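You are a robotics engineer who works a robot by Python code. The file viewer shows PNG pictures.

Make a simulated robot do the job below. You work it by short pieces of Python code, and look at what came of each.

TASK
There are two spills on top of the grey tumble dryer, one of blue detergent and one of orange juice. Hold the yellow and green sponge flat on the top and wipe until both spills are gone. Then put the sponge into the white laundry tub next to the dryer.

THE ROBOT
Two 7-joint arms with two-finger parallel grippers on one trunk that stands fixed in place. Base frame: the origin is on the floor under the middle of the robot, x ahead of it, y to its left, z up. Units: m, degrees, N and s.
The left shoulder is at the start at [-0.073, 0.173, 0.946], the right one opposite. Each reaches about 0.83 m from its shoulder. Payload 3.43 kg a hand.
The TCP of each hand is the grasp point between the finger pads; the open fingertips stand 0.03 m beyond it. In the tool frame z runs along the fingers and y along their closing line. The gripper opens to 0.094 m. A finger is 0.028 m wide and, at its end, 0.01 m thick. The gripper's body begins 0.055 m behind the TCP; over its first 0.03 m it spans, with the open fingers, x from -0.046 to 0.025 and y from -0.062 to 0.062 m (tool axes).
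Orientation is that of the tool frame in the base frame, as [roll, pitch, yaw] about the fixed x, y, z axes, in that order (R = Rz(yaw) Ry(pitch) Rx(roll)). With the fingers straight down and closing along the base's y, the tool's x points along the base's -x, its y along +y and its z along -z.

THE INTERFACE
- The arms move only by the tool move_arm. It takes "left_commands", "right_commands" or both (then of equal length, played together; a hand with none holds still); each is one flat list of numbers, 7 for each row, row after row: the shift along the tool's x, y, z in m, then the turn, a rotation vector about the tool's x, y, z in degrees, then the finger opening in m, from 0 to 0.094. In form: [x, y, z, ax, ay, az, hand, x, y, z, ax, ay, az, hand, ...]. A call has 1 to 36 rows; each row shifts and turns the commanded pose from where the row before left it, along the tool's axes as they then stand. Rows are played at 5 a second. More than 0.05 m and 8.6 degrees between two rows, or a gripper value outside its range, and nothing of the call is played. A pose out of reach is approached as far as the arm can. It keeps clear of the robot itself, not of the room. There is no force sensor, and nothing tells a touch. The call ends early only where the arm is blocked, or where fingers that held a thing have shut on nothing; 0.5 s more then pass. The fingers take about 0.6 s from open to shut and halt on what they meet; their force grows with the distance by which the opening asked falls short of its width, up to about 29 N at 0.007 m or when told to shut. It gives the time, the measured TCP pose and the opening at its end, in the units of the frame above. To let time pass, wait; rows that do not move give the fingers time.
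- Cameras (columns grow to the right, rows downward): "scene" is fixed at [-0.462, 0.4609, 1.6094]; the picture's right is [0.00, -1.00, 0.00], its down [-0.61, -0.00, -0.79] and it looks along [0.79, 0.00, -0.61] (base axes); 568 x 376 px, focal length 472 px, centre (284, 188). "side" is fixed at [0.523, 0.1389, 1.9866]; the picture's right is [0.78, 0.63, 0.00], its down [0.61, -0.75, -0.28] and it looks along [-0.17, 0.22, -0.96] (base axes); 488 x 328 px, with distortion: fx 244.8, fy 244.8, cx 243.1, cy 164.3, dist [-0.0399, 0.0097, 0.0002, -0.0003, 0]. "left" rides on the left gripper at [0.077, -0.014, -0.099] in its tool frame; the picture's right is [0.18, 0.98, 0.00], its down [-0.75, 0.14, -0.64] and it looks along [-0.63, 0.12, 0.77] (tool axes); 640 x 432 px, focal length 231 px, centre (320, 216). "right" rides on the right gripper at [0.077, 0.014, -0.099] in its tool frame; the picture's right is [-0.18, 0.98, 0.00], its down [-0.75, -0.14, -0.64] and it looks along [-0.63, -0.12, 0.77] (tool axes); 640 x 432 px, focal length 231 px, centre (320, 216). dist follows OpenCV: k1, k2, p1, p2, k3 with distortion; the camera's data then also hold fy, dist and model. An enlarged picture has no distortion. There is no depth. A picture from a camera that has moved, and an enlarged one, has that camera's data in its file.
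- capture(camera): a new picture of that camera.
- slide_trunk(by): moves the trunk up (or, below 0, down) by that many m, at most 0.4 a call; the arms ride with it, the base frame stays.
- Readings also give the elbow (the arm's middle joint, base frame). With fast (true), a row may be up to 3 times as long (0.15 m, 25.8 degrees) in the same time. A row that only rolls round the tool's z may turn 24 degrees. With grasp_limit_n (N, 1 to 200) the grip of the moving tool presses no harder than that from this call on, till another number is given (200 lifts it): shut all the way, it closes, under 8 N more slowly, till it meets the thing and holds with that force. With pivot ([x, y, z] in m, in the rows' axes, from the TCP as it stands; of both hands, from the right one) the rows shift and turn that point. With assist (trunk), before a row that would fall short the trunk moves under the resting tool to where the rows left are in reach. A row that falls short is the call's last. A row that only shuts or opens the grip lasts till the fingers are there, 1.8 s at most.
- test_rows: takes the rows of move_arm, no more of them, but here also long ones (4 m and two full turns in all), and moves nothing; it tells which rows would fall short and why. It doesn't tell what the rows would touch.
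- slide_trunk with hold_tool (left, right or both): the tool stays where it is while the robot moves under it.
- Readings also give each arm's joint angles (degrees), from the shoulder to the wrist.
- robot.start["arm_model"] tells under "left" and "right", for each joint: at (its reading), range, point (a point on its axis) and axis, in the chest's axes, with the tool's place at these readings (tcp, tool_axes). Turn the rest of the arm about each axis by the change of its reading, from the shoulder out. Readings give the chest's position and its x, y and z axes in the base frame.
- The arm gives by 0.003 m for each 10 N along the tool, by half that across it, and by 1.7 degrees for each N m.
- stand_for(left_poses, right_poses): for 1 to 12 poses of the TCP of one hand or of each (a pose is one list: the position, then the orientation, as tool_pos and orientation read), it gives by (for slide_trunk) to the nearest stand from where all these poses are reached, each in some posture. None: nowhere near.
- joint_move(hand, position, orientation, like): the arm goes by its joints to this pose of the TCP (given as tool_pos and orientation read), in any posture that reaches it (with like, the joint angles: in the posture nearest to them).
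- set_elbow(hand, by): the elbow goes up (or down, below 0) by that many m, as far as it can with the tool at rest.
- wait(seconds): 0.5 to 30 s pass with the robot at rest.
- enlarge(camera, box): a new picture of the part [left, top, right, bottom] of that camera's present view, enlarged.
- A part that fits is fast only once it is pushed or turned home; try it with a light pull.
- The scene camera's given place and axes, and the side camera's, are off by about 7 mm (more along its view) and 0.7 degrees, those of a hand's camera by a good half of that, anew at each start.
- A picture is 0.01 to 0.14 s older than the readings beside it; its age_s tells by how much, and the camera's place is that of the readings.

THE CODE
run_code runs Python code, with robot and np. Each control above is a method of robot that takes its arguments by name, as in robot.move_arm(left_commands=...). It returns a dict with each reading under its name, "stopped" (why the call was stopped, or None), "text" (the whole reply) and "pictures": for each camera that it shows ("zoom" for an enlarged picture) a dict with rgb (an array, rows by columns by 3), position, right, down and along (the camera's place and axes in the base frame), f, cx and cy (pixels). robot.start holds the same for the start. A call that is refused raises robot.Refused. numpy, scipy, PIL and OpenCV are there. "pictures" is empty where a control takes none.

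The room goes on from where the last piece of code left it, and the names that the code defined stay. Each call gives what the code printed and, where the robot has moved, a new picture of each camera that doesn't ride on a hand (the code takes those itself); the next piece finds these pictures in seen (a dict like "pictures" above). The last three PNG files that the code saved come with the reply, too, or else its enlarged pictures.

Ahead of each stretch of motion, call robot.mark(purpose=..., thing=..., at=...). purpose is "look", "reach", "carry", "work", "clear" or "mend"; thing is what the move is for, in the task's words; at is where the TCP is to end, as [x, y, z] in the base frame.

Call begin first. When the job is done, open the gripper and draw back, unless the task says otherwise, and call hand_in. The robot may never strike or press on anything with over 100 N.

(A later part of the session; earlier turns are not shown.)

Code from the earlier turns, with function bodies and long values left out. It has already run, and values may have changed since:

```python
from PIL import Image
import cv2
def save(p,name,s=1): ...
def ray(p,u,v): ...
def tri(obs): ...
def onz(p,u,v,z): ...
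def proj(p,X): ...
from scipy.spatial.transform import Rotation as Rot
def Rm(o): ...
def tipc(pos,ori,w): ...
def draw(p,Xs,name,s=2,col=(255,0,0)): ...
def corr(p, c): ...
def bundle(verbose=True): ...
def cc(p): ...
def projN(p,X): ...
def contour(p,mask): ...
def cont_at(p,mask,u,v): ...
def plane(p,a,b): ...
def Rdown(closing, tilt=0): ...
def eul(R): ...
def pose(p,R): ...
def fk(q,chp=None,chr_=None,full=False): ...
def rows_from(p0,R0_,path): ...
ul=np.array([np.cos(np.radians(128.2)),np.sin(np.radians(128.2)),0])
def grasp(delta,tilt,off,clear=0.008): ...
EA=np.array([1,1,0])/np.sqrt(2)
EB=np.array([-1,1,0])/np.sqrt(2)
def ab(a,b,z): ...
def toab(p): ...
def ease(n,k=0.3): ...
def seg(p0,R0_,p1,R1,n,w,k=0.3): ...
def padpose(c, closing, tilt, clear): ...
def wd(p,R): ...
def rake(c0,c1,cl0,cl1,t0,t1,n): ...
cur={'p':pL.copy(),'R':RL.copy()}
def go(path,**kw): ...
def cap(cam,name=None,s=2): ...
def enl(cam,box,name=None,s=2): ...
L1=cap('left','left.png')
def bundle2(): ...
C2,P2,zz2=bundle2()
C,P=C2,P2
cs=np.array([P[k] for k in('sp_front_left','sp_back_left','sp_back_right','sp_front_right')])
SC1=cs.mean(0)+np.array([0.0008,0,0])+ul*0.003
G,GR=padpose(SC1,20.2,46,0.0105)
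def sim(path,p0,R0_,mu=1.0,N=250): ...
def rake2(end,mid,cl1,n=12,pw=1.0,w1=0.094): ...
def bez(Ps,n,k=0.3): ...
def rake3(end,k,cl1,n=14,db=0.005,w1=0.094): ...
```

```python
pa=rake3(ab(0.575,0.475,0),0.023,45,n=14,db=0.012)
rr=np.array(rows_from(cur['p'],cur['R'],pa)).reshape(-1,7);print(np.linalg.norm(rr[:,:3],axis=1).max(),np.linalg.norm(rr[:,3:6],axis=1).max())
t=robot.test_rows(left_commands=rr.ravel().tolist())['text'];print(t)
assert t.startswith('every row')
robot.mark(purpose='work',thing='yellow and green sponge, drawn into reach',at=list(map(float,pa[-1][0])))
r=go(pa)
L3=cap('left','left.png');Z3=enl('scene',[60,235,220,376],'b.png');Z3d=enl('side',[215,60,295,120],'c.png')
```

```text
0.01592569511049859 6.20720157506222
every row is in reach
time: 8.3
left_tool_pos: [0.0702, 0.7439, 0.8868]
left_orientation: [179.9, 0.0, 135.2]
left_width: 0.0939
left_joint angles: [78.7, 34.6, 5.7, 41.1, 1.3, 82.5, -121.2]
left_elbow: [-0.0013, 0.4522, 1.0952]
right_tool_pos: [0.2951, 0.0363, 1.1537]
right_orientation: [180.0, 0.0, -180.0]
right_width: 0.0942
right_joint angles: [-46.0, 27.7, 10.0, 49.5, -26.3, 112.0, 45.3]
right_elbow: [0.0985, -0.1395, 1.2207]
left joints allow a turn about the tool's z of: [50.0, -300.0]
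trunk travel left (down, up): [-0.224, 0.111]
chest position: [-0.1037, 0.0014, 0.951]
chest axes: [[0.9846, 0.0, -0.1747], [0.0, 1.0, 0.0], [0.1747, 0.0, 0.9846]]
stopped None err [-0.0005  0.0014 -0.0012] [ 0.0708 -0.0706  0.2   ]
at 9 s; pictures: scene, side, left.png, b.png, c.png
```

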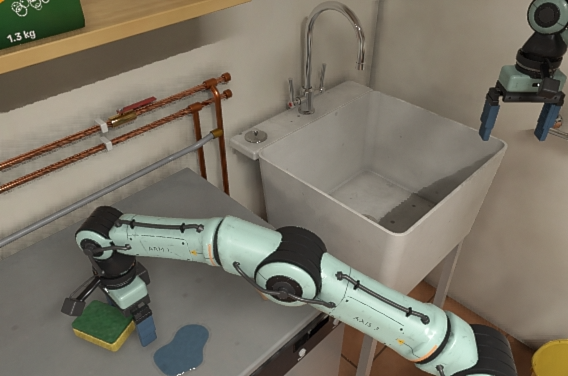

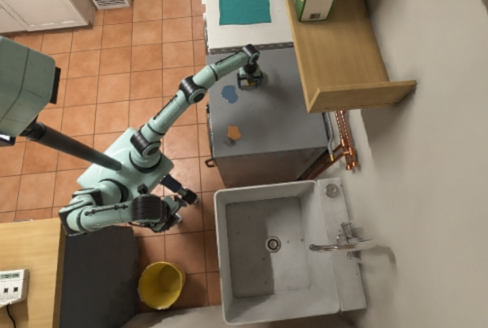

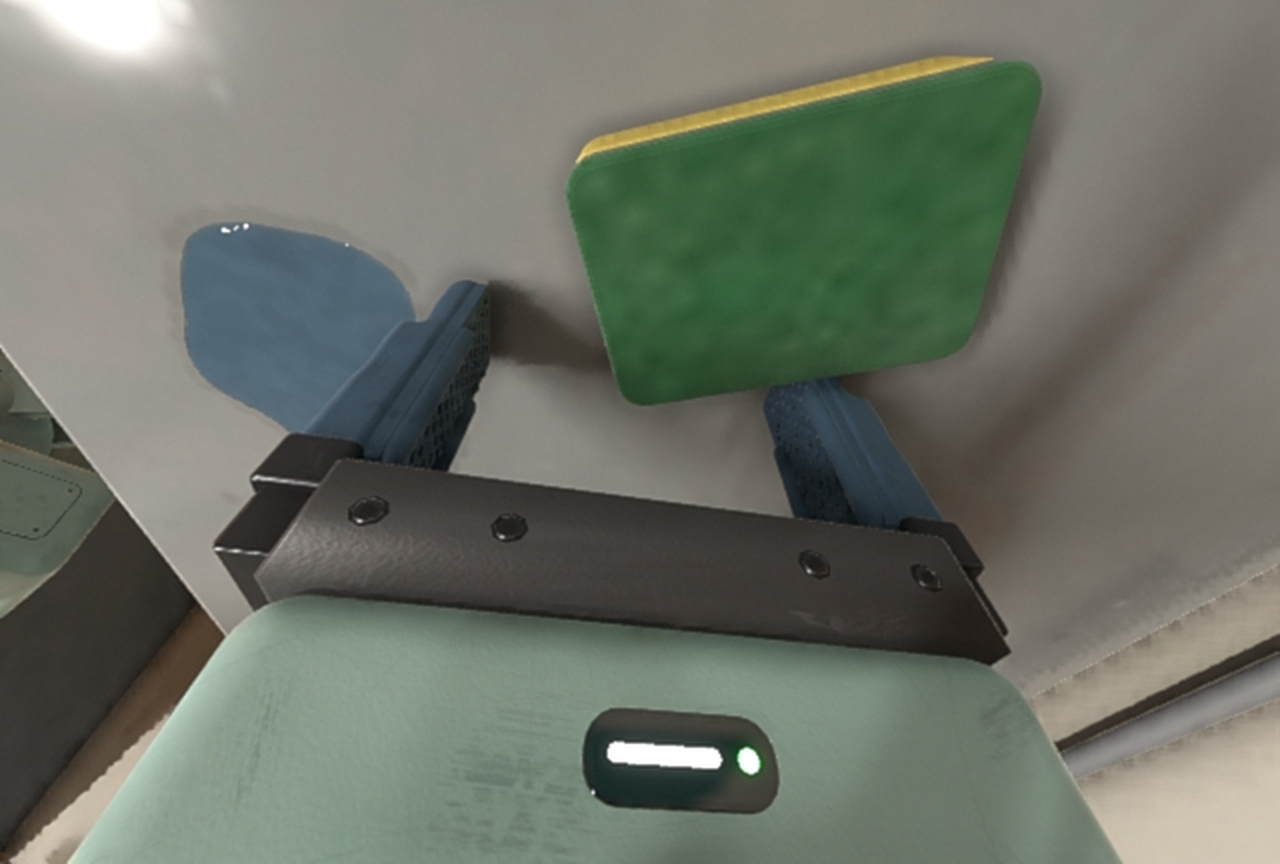

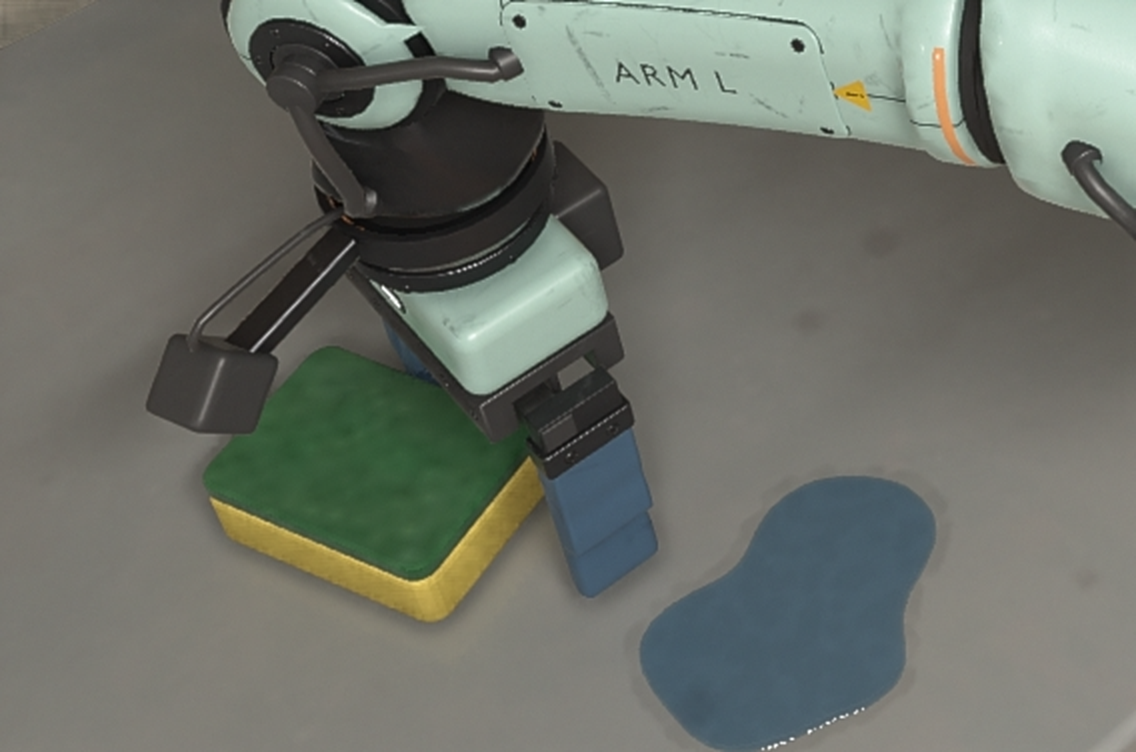

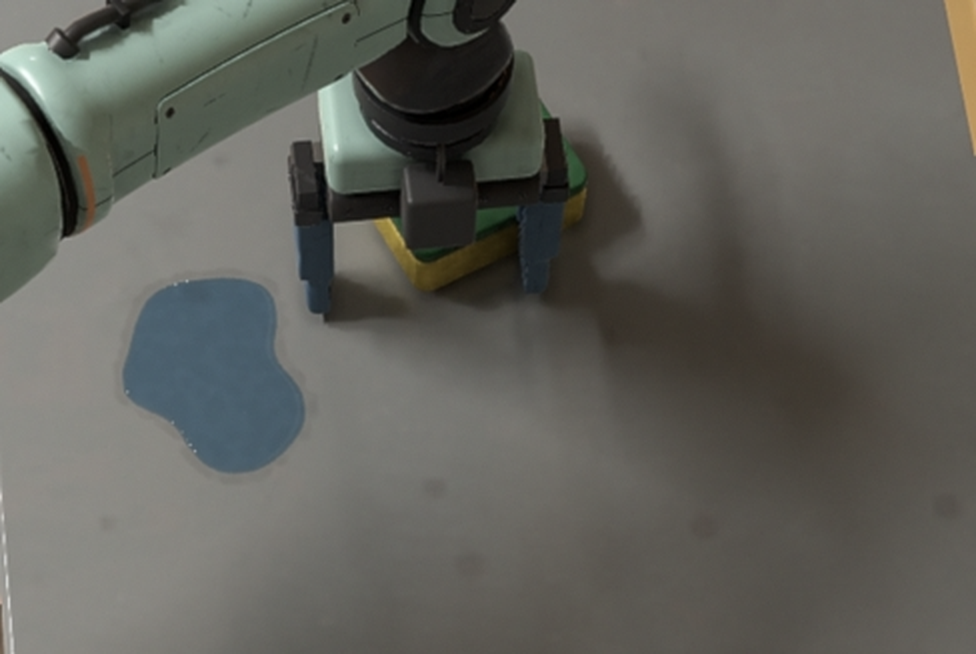

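```python
def green_rect(p,z=0.8808,show=None):
    im=cv2.GaussianBlur(p['rgb'],(3,3),0).astype(float)
    m=(im[...,1]>1.2*im[...,0])&(im[...,1]>1.2*im[...,2])
    c=max(contour(p,m),key=cv2.contourArea);q=cc(p)
    X=np.array([onz(q,a+.5,b+.5,z) for a,b in c[:,0]])
    (cx,cy),(w,h),an=cv2.minAreaRect((X[:,:2]*1000).astype(np.float32))
    if w<h: w,h,an=h,w,an+90
    return np.array([cx,cy,z*1000])/1000,w,h,an%180
print(green_rect(L3))
print('L1',green_rect(L1),'model',cs.mean(0))
for u,v in((198,487),(424,577),(322,340)): print(onz(cc(Z3),u/2,v/2,0.881))
print(L3['position'],cur['R'].T@(L3['position']-cur['p']))
c,w,h,an=green_rect(L3)
for tilt in(0,5,10,12,15,20):
    p,R=padpose(c,an-90,tilt,0.0085);print(tilt,p,round(wd(p,R),3),robot.test_rows(left_commands=rows_from(cur['p'],cur['R'],[(p,R,0.094)]))['text'])
```

```text
(array([0.0627, 0.7903, 0.8808]), 94.98040008544922, 64.9211196899414, 67.2319107055664)
L1 (array([0.1915, 0.8336, 0.8808]), 94.67147827148438, 64.34395599365234, 128.93214416503906) model [0.1911 0.8337 0.8814]
[0.049  0.8463 0.881 ]
[0.0148 0.7604 0.881 ]
[0.1105 0.8239 0.881 ]
[0.0058 0.7864 0.9863] [ 0.077  -0.0148 -0.0983]
0 [0.0627 0.7903 0.888 ] 0.648 left hand would fall short: row 1 (row 1: the arm is stretched; short by 0.027 m and 36.0 degrees; the last pose is in reach with the trunk moved by 0.1 m; with assist the robot looks for a place from which the rows are in reach)
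5 [0.0622 0.789  0.8891] 0.629 left hand would fall short: row 1 (row 1: joint 7 at its end (1 is at the shoulder); short by 0.009 m and 11.0 degrees; the last pose is in reach with the trunk moved by 0.05 m; with assist the robot looks for a place from which the rows are in reach)
10 [0.0616 0.7877 0.89  ] 0.61 every row is in reach
12 [0.0614 0.7871 0.8903] 0.603 every row is in reach
15 [0.061  0.7863 0.8906] 0.592 every row is in reach
20 [0.0605 0.785  0.891 ] 0.573 every row is in reach
at 9 s; pictures: scene, side
```

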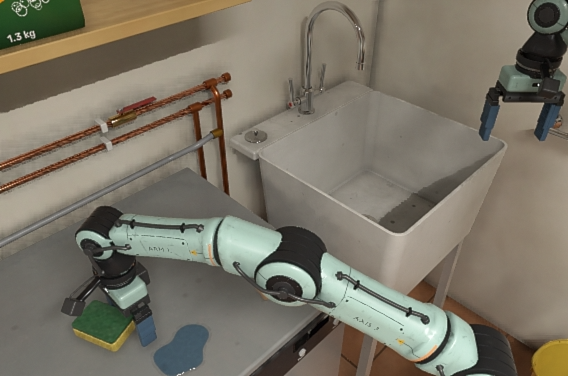

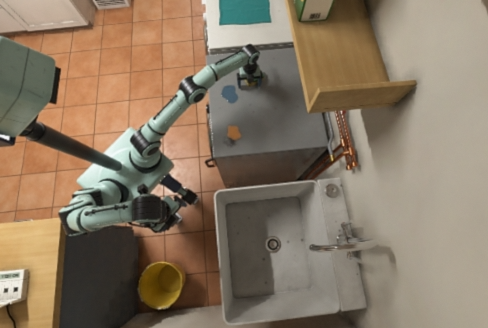

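```python
SC2=np.array([0.0627,0.7908,0.881]);HD=67.5
def lean(hd,t): return Rot.from_rotvec(np.array([np.sin(np.radians(hd)),-np.cos(np.radians(hd)),0])*np.radians(t)).as_matrix()
TILT=14
G2,_=padpose(SC2,HD-90,TILT,0.0085);G2R=lean(HD,TILT)@Rdown(HD+90)
def prof(n,i0,i1,k=0.3):
    return np.r_[np.zeros(i0),ease(i1-i0,k),np.ones(n-i1)]
n=20
sy=prof(n,1,17,0.16);sl=prof(n,0,17,0.15);sx=prof(n,2,17);up=prof(n,0,4);dn=prof(n,15,20)
p0=cur['p'];arc=[]
for i in range(n):
    p=p0+(G2-p0)*sx[i]-EB*0.004*up[i]*(1-sx[i]);p[2]+=0.038*(up[i]-dn[i])
    arc.append((p,lean(HD,TILT*sl[i])@Rdown(45+(HD+45)*sy[i]),0.094))
rr=np.array(rows_from(cur['p'],cur['R'],arc)).reshape(-1,7);print(np.linalg.norm(rr[:,:3],axis=1).max(),np.linalg.norm(rr[:,3:6],axis=1).max())
def fclear(p,R):
    g=np.array([[x,s*y,z] for x in np.linspace(-.014,.014,8) for s in(1,-1) for y in(0.047,0.052,0.057) for z in np.linspace(0,.0274,8)])
    Q=(p+g@R.T-[SC2[0],SC2[1],0.866])@Rot.from_euler('z',HD,degrees=True).as_matrix()
    d=np.abs(Q)-[0.0475,0.0325,0.015]
    return float((np.linalg.norm(np.maximum(d,0),axis=1)+np.minimum(d.max(1),0)).min())
print(round(fclear(cur['p'],cur['R']),4),[round(fclear(p,R),3) for p,R,w in arc]);print([round(wd(p,R),3) for p,R,w in arc])
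WR=lean(45,TILT)@Rdown(135)
more=[(ab(0.465,0.535,0.89),WR,0.06),(ab(0.465,0.14,0.888),WR,0.06)]
print(robot.test_rows(left_commands=rows_from(cur['p'],cur['R'],arc+more))['text'])
```

```text
0.013421243655116277 8.426320909347579
-0.0015 [-0.001, -0.001, 0.013, 0.02, 0.021, 0.022, 0.022, 0.023, 0.021, 0.018, 0.015, 0.016, 0.018, 0.02, 0.021, 0.02, 0.015, 0.014, 0.014, 0.014]
[0.605, 0.605, 0.606, 0.605, 0.604, 0.604, 0.604, 0.605, 0.606, 0.606, 0.607, 0.608, 0.608, 0.608, 0.607, 0.605, 0.602, 0.599, 0.597, 0.596]
every row is in reach
at 9 s; pictures: scene, side
```

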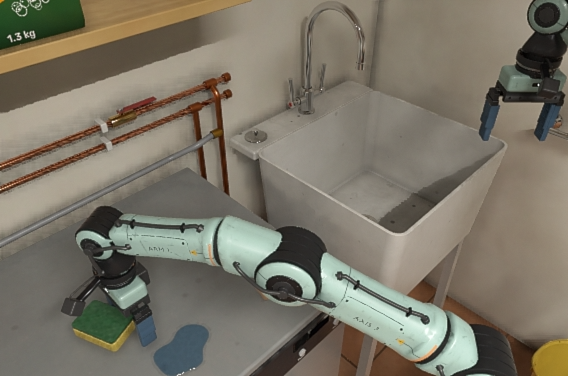

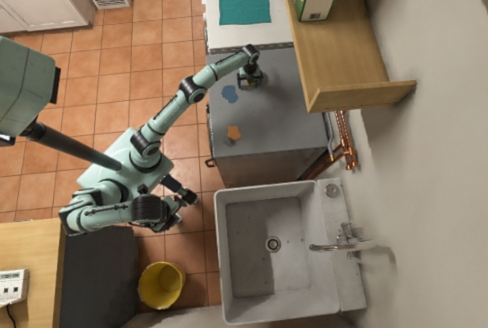

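```python
bo=np.r_[0.35,0.8,np.ones(n-2)];arc=[]
for i in range(n):
    p=p0+(G2-p0)*sx[i]-EB*0.008*bo[i]*(1-sx[i]);p[2]+=0.038*(up[i]-dn[i])
    arc.append((p,lean(HD,TILT*sl[i])@Rdown(45+(HD+45)*sy[i]),0.094))
print([round(fclear(p,R),3) for p,R,w in arc])
robot.mark(purpose='reach',thing='yellow and green sponge',at=list(map(float,G2)))
r=go(arc)
L4=cap('left','left.png');Z4=enl('scene',[40,260,190,376],'b.png')
print(green_rect(L4))
```

```text
[0.001, 0.003, 0.013, 0.02, 0.021, 0.022, 0.022, 0.023, 0.023, 0.019, 0.016, 0.016, 0.018, 0.02, 0.022, 0.02, 0.015, 0.014, 0.014, 0.014]
time: 13.1
left_tool_pos: [0.0625, 0.7888, 0.8886]
left_orientation: [179.8, 13.6, -112.6]
left_width: 0.0939
left_joint angles: [75.0, 32.6, -9.2, 46.3, 16.3, 67.0, -17.2]
left_elbow: [0.0037, 0.4475, 1.1026]
right_tool_pos: [0.2951, 0.0363, 1.1537]
right_orientation: [180.0, 0.0, -180.0]
right_width: 0.0942
right_joint angles: [-46.0, 27.7, 10.0, 49.5, -26.3, 112.0, 45.3]
right_elbow: [0.0985, -0.1395, 1.2207]
left joints allow a turn about the tool's z of: [170.0, -200.0]
trunk travel left (down, up): [-0.224, 0.111]
chest position: [-0.1036, 0.0014, 0.951]
chest axes: [[0.9846, 0.0, -0.1748], [0.0, 1.0, 0.0], [0.1748, 0.0, 0.9846]]
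stopped None err [ 0.0014  0.0018 -0.0019] [-0.2949  0.3328 -0.0523]
(array([0.0616, 0.7941, 0.8808]), 96.27189636230469, 65.30195617675781, 67.08699798583984)
at 13 s; pictures: scene, side, left.png, b.png
```

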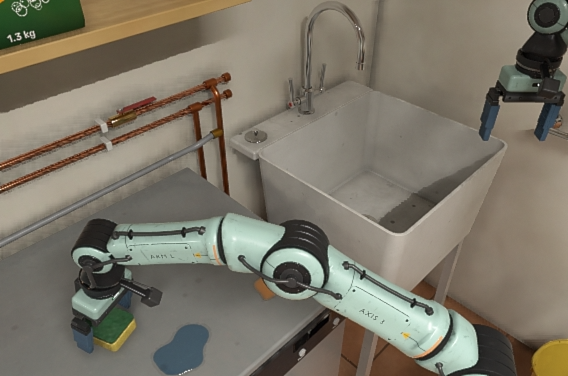

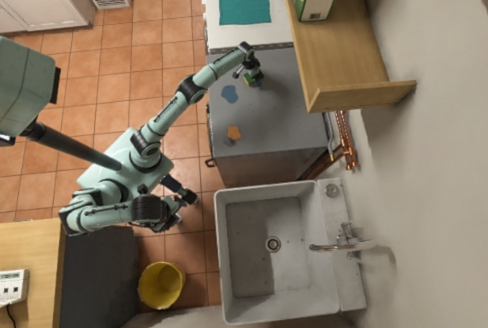

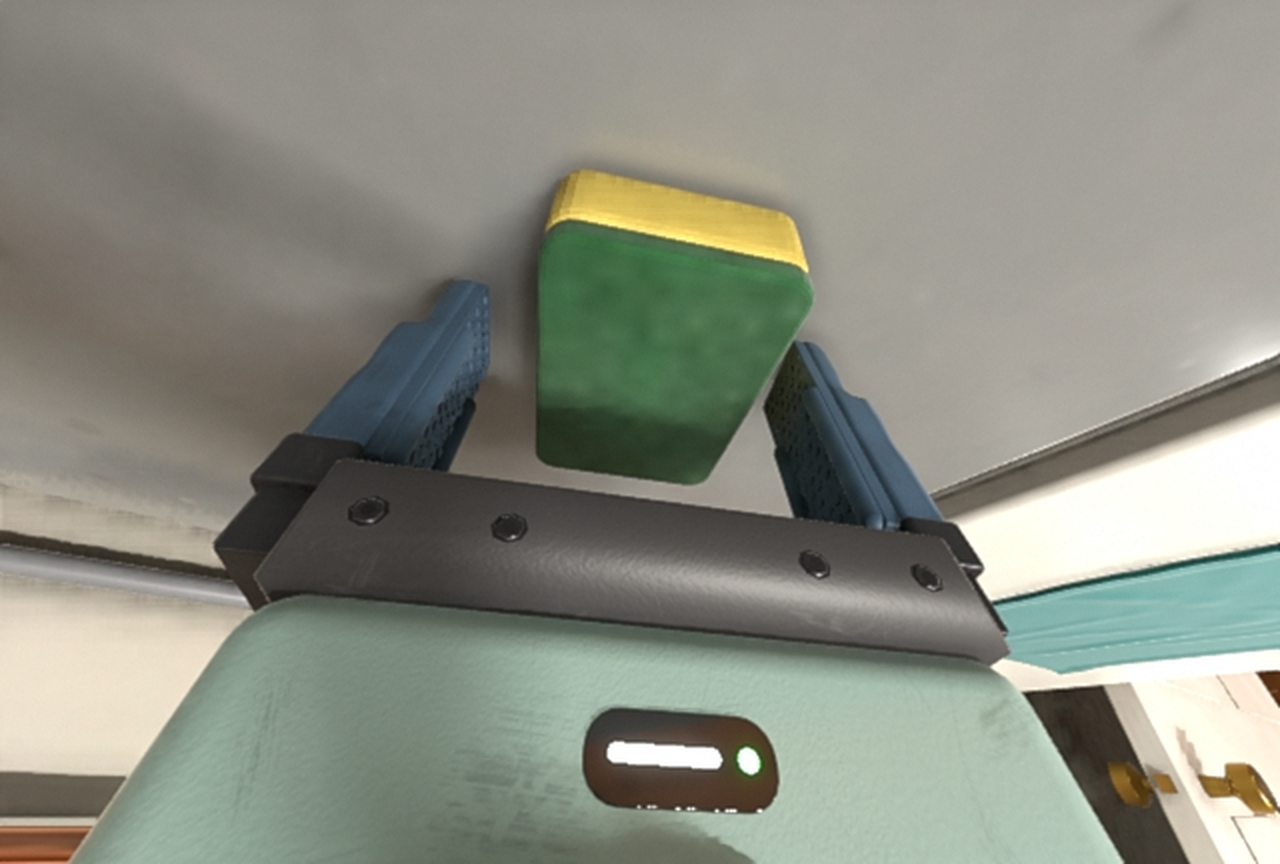

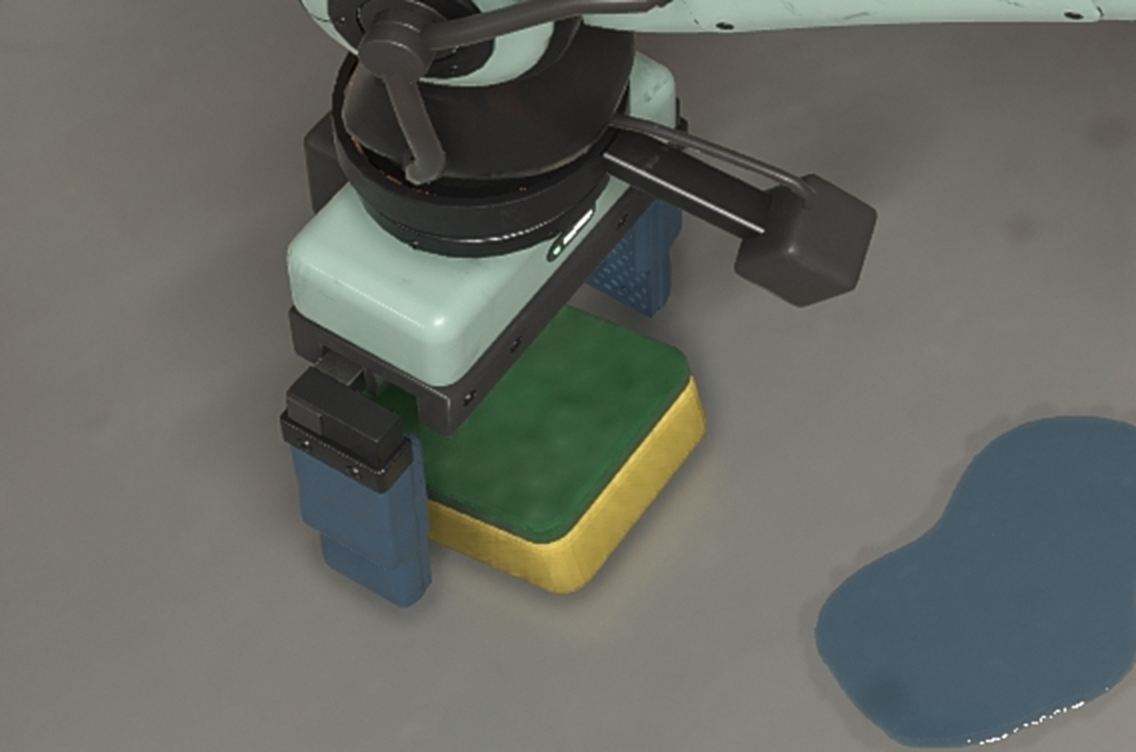

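```python
r=go([(cur['p'],cur['R'],0.0)],grasp_limit_n=22)
L5=cap('left','left.png');Z5=enl('scene',[40,260,190,376],'b.png')
print(green_rect(L5));print(fk(r['left_joint angles'])[0])
```

```text
time: 15.9
left_tool_pos: [0.0632, 0.7869, 0.8906]
left_orientation: [-180.0, 14.2, -112.6]
left_width: 0.0312
left_joint angles: [75.2, 32.1, -9.1, 47.0, 16.5, 66.5, -17.5]
left_elbow: [0.0028, 0.4452, 1.1084]
right_tool_pos: [0.2951, 0.036, 1.1537]
right_orientation: [179.9, 0.0, -180.0]
right_width: 0.0942
right_joint angles: [-46.0, 27.7, 10.0, 49.5, -26.3, 112.0, 45.3]
right_elbow: [0.0985, -0.1395, 1.2207]
left joints allow a turn about the tool's z of: [170.0, -200.0]
trunk travel left (down, up): [-0.224, 0.111]
chest position: [-0.1036, 0.0012, 0.951]
chest axes: [[0.9846, 0.0, -0.1748], [0.0, 1.0, 0.0002], [0.1748, -0.0002, 0.9846]]
stopped None err [ 0.0021 -0.0001  0.0001] [ 0.1847 -0.0767 -0.1   ]
(array([0.0567, 0.7939, 0.8808]), 103.95855712890625, 59.963680267333984, 79.81608581542969)
[0.0605 0.7889 0.8911]
at 16 s; pictures: scene, side, left.png, b.png
```

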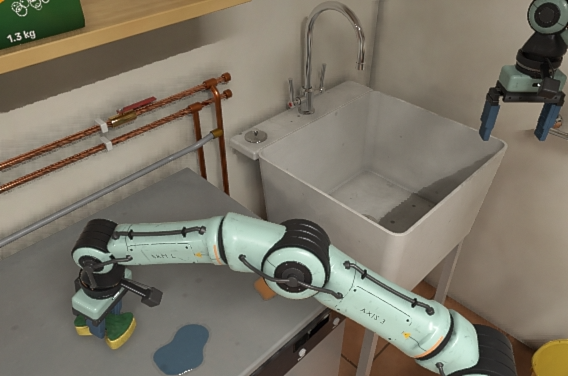

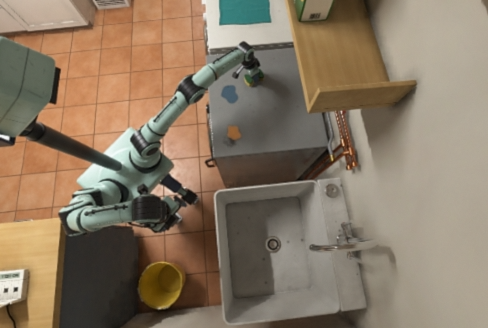

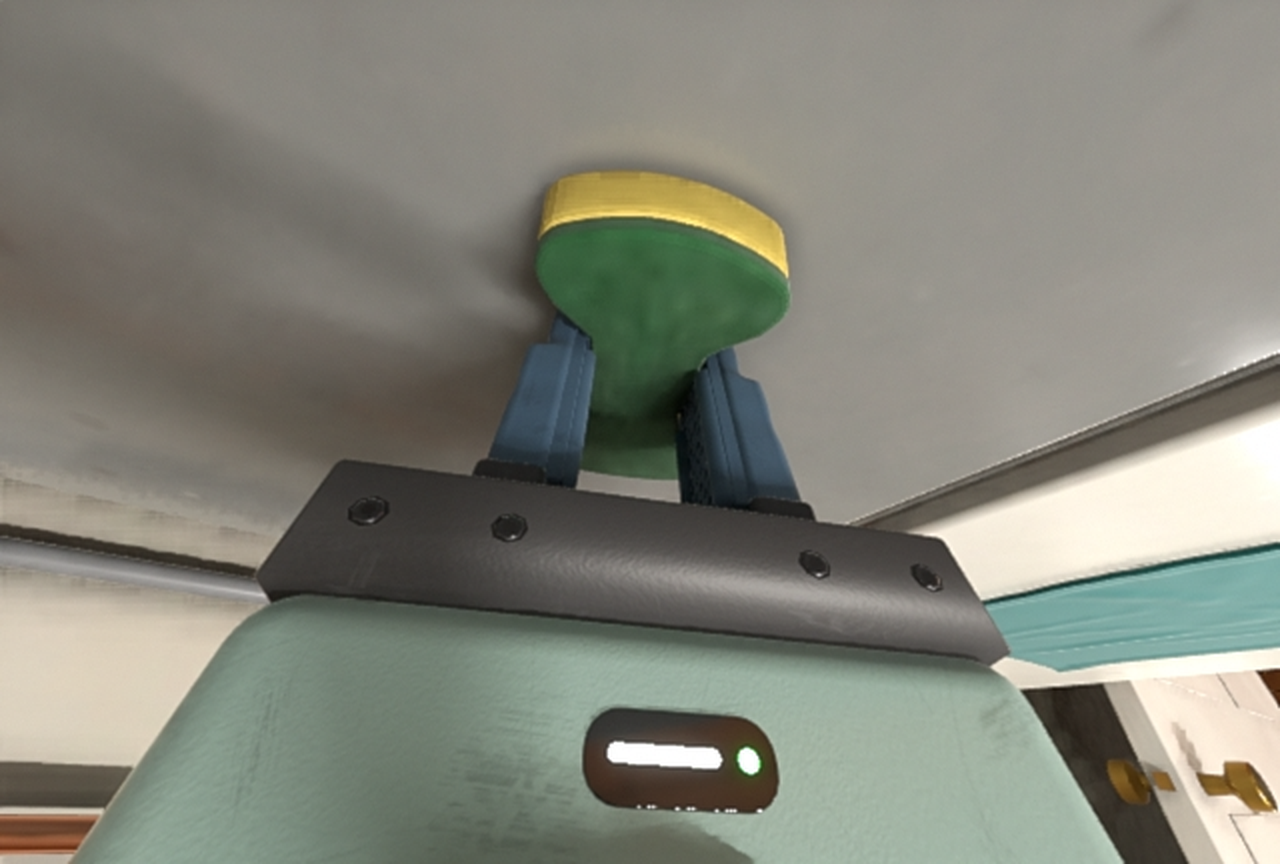

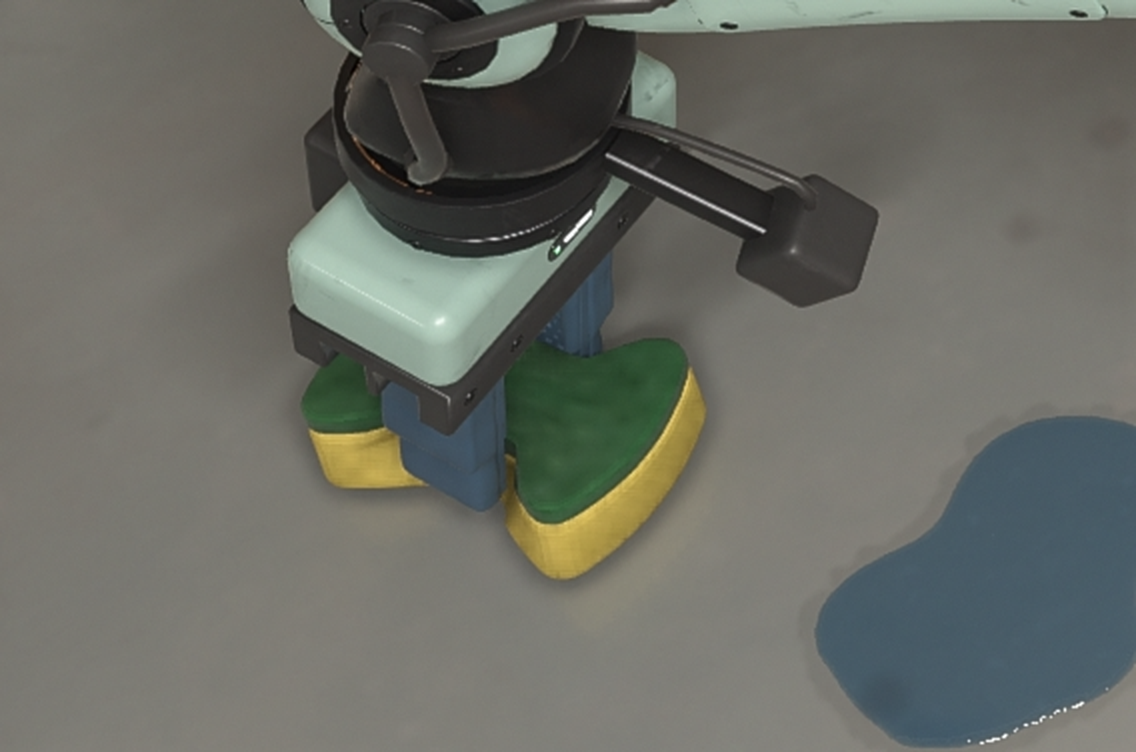

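```python
ZG=float(cur['p'][2]);W=0.043;A0=0.463;ZW=ZG-0.003
p0=cur['p'];p1=ab(A0,0.530,ZW)
B,e=bez([p0,p0+[0,0,0.02],p1+[0,0,0.022],p1],8)
car=[(B[i],lean(HD+(45-HD)*e[i],TILT)@Rdown(HD+90+(45-HD)*e[i]),W) for i in range(8)]
robot.mark(purpose='carry',thing='yellow and green sponge',at=list(map(float,p1)))
r=go(car)
L6=cap('left');Z6=enl('scene',[60,260,260,376],'a.png')
p2=ab(A0,0.345,ZW)
robot.mark(purpose='work',thing='blue detergent spill',at=list(map(float,p2)))
r=go(seg(p1,WR,p2,WR,11,W,0.2))
L7=cap('left','left.png');Z7=enl('scene',[110,235,330,376],'b.png')
```

```text
time: 18.5
left_tool_pos: [-0.048, 0.703, 0.8867]
left_orientation: [179.8, 14.3, -135.2]
left_width: 0.0442
left_joint angles: [91.8, 15.2, -3.7, 82.4, 28.3, 56.8, -63.4]
left_elbow: [-0.0372, 0.3871, 1.183]
right_tool_pos: [0.2953, 0.036, 1.1536]
right_orientation: [180.0, 0.0, -180.0]
right_width: 0.0942
right_joint angles: [-46.0, 27.7, 9.9, 49.5, -26.3, 112.0, 45.3]
right_elbow: [0.0985, -0.1395, 1.2207]
left joints allow a turn about the tool's z of: [120.0, -240.0]
trunk travel left (down, up): [-0.224, 0.111]
chest position: [-0.1035, 0.0012, 0.951]
chest axes: [[0.9846, 0.0, -0.1749], [0.0, 1.0, 0.0002], [0.1749, -0.0002, 0.9846]]
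stopped None err [-0.0006  0.0008 -0.0008] [ 0.3491 -0.0756 -0.1511]
time: 21.3
left_tool_pos: [0.0827, 0.5718, 0.8872]
left_orientation: [179.8, 14.0, -135.0]
left_width: 0.0446
left_joint angles: [76.8, -5.2, 4.7, 111.6, 16.1, 40.1, -38.9]
left_elbow: [-0.0153, 0.2877, 1.2458]
right_tool_pos: [0.295, 0.0361, 1.1537]
right_orientation: [180.0, 0.0, -180.0]
right_width: 0.0942
right_joint angles: [-46.0, 27.7, 9.9, 49.5, -26.3, 112.0, 45.3]
right_elbow: [0.0985, -0.1395, 1.2207]
left joints allow a turn about the tool's z of: [130.0, -210.0]
trunk travel left (down, up): [-0.224, 0.111]
chest position: [-0.1038, 0.0013, 0.951]
chest axes: [[0.9846, 0.0, -0.1746], [0.0, 1.0, 0.0001], [0.1746, -0.0001, 0.9846]]
stopped None err [-0.0007  0.0005 -0.0003] [0.1372 0.1372 0.0484]
at 22 s; pictures: scene, side, a.png, left.png, b.png
```

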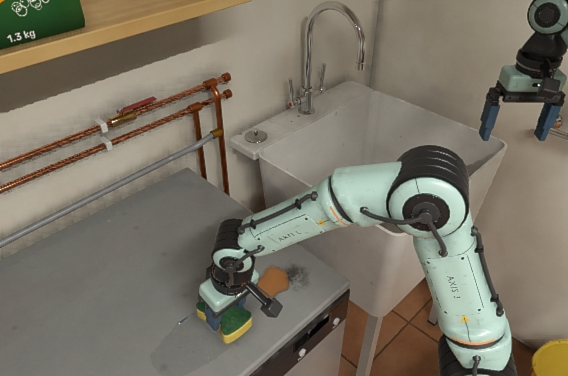

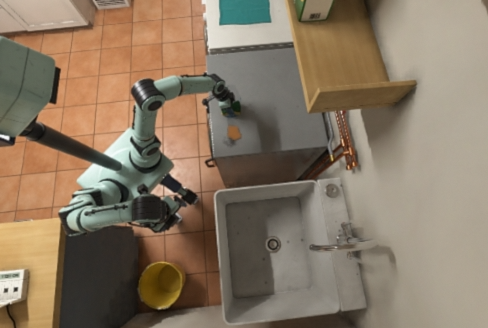

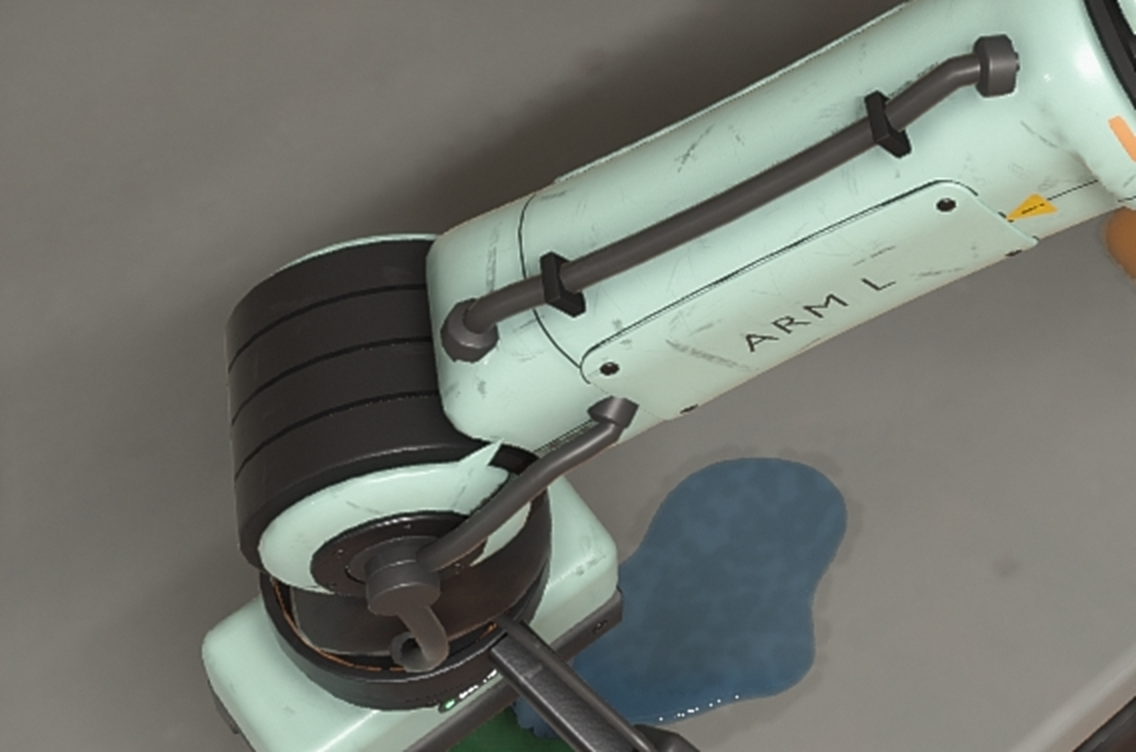

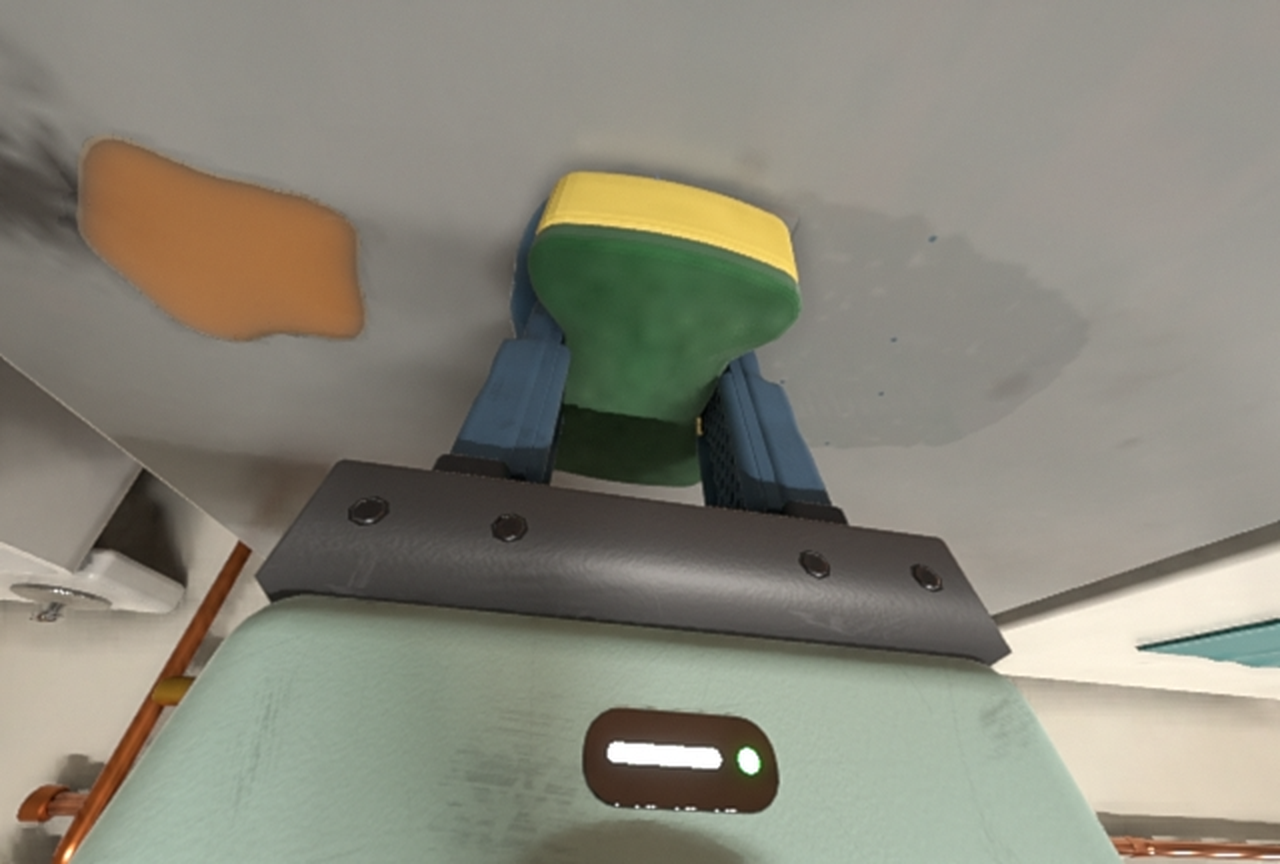

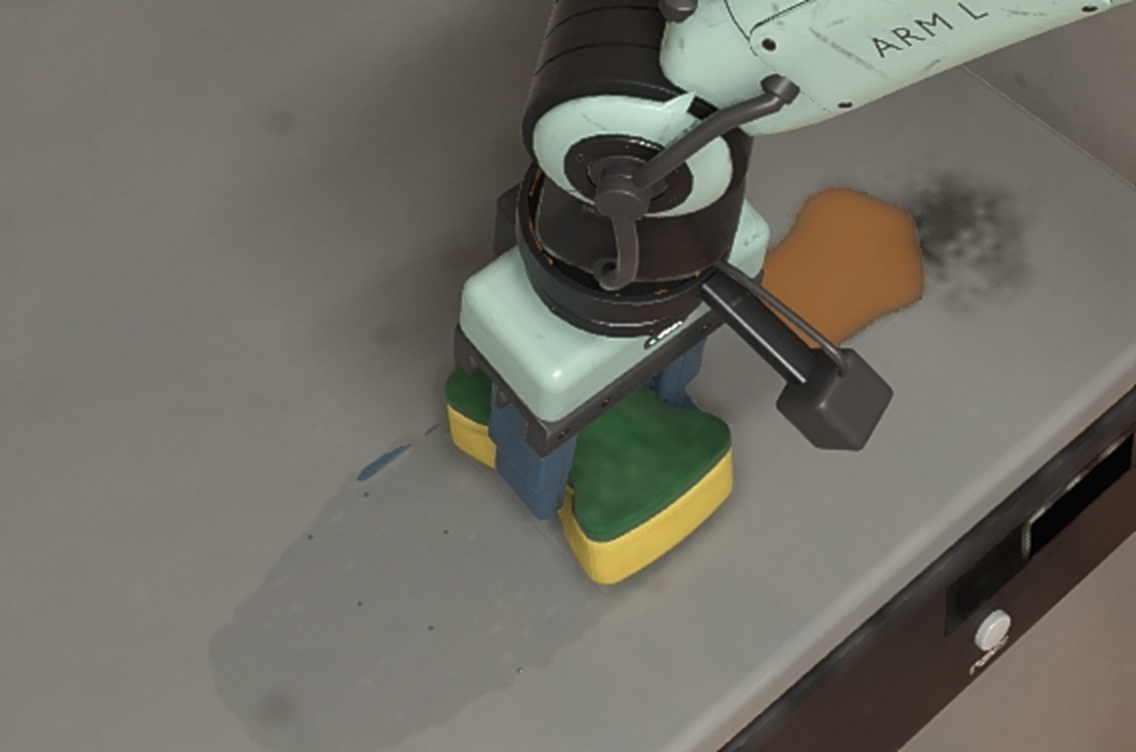

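```python
def topview(p,name=None,a0=0.34,a1=0.60,b0=0.08,b1=0.58,s=2400,gain=1.0):
    q=cc(p);bb,aa=np.meshgrid(np.arange(b1,b0,-1/s),np.arange(a1,a0,-1/s))
    X=aa[...,None]*EA+bb[...,None]*EB+np.array([0,0,0.851])
    u,v=projN(q,X);im=cv2.remap(p['rgb'],(u-.5).astype(np.float32),(v-.5).astype(np.float32),cv2.INTER_CUBIC)
    if gain!=1:
        m=np.median(im[im.sum(2)>0],axis=0);im=np.clip((im-m)*gain+128,0,255).astype(np.uint8)
    for b in np.arange(np.ceil(b0*20)/20,b1,0.05):
        x=int((b1-b)*s);cv2.line(im,(x,0),(x,12),(255,0,0),1);cv2.putText(im,f'{b:.2f}',(x+2,24),0,0.45,(255,0,0),1)
    for a in np.arange(np.ceil(a0*20)/20,a1,0.05):
        y=int((a1-a)*s);cv2.line(im,(0,y),(12,y),(255,0,0),1);cv2.putText(im,f'{a:.2f}',(14,y+4),0,0.45,(255,0,0),1)
    if name: Image.fromarray(im).save(name)
    return im
D7=enl('side',[200,78,275,155]);topview(D7,'a.png',gain=1.5)
topview(Z7,'b.png',gain=2)
E7=enl('left',[200,70,320,190],'c.png')
```

```text
at 22 s; pictures: a.png, b.png, c.png
```

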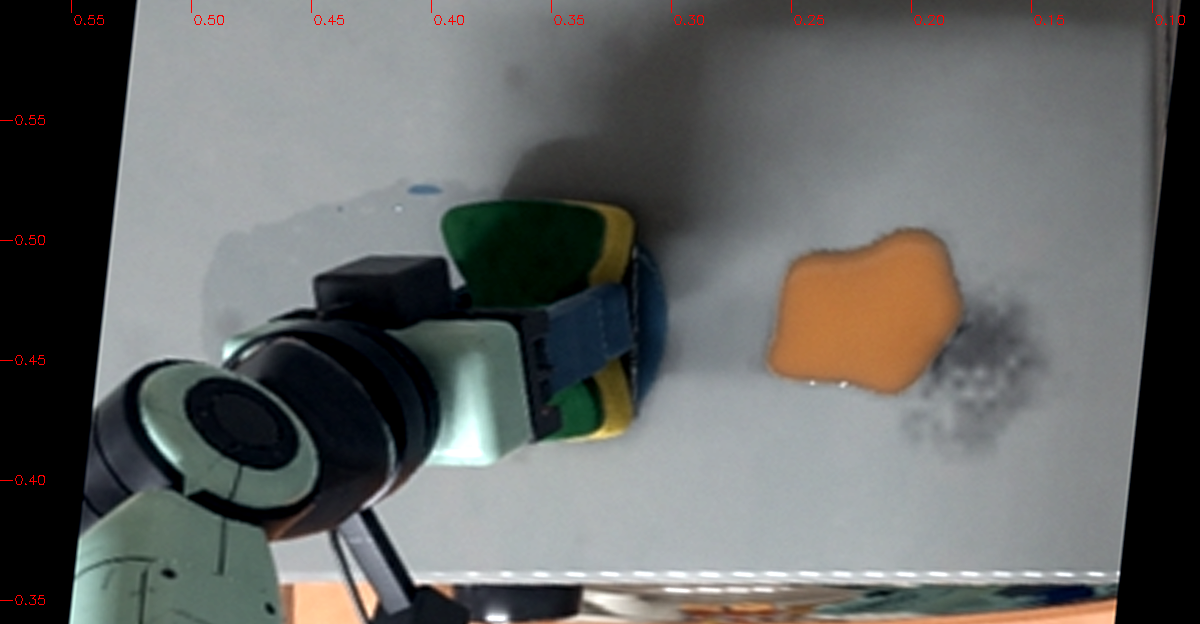

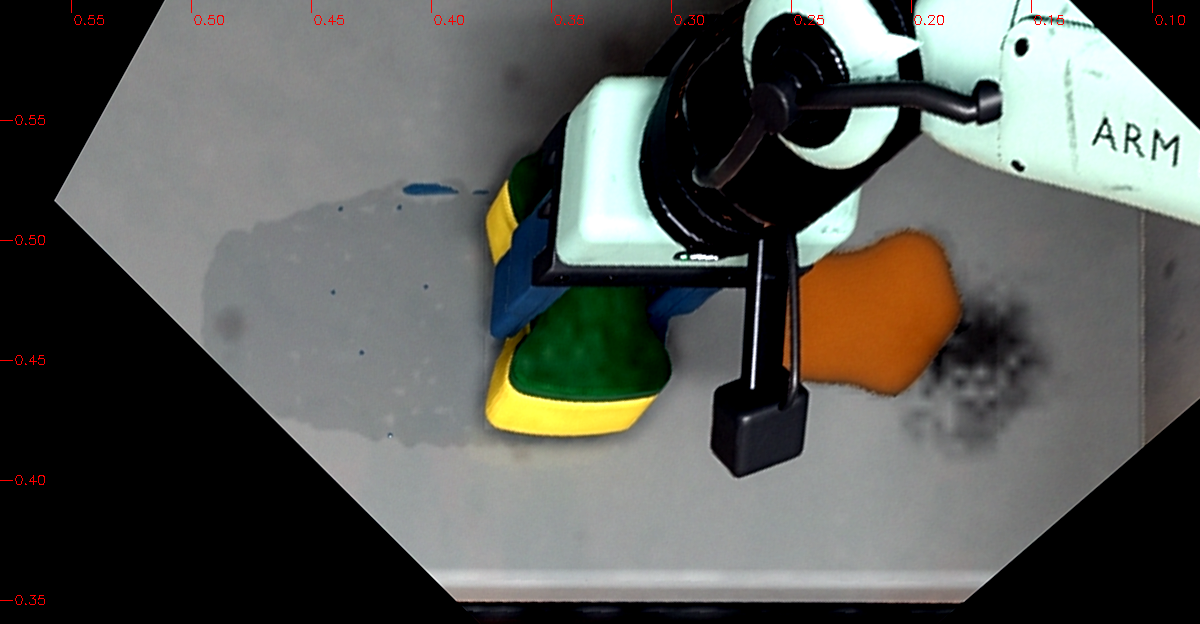

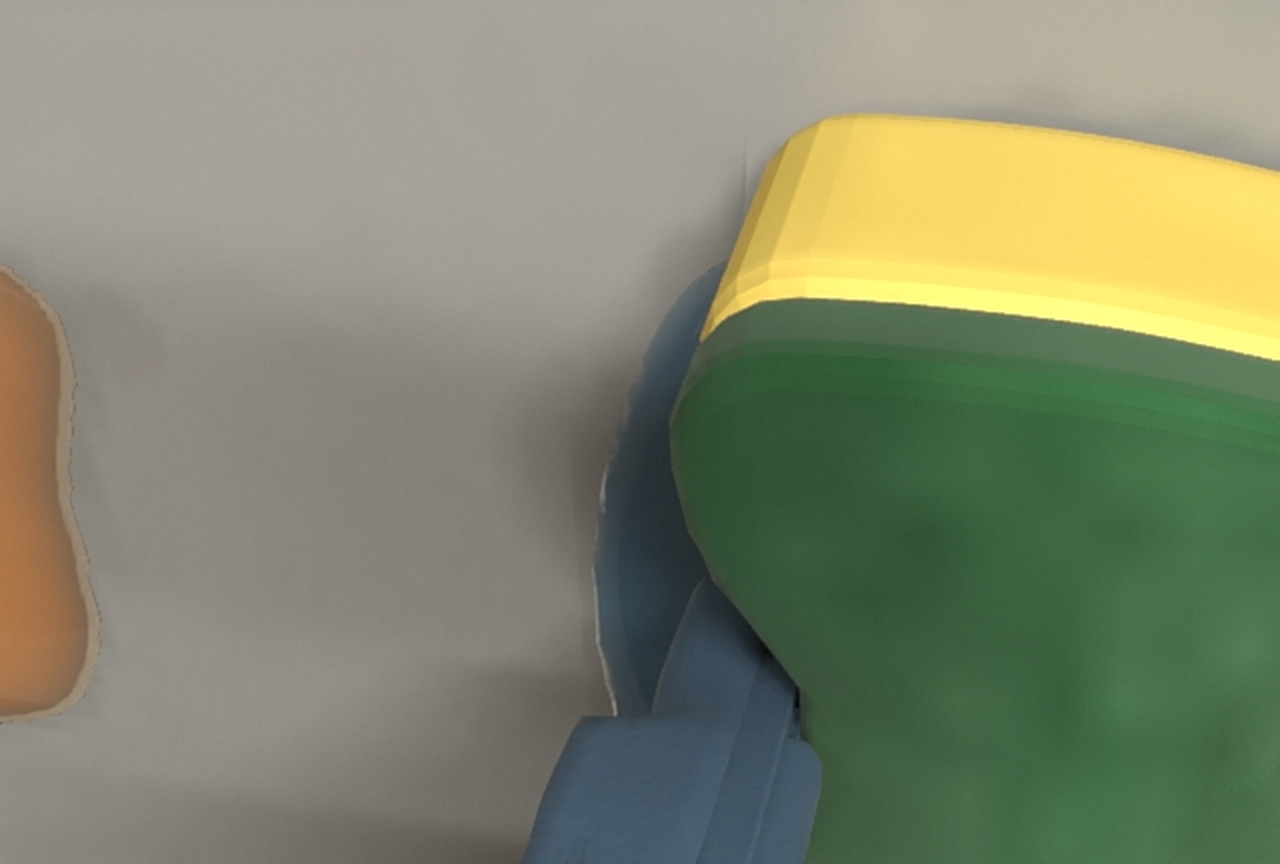

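```python
p3=ab(A0+0.002,0.215,ZW-0.0005)
robot.mark(purpose='work',thing='blue detergent and orange juice spills',at=list(map(float,p3)))
r=go(seg(cur['p'],WR,p3,WR,13,W,0.15))
def look():
    global Lk,Sk,Dk
    Lk=cap('left','left.png');Sk=enl('scene',[110,230,360,376]);Dk=enl('side',[200,78,275,160])
    a=topview(Sk,gain=2);b=topview(Dk,gain=1.5);Image.fromarray(np.vstack([a,b])).save('top.png')
look()
```

```text
time: 25.4
left_tool_pos: [0.1751, 0.4811, 0.8868]
left_orientation: [179.8, 14.0, -135.2]
left_width: 0.0444
left_joint angles: [76.2, -11.5, 25.7, 119.6, 2.8, 35.0, -8.9]
left_elbow: [-0.0081, 0.2532, 1.2558]
right_tool_pos: [0.295, 0.0362, 1.1537]
right_orientation: [180.0, 0.0, -180.0]
right_width: 0.0942
right_joint angles: [-45.9, 27.6, 10.0, 49.6, -26.2, 111.9, 45.3]
right_elbow: [0.0985, -0.1395, 1.2207]
left joints allow a turn about the tool's z of: [180.0, -220.0]
trunk travel left (down, up): [-0.224, 0.111]
chest position: [-0.1037, 0.0013, 0.9513]
chest axes: [[0.9847, 0.0, -0.1745], [0.0, 1.0, 0.0001], [0.1745, -0.0001, 0.9847]]
stopped None err [-0.0017  0.0003 -0.0002] [ 0.1375  0.137  -0.1516]
at 25 s; pictures: scene, side, left.png, top.png
```

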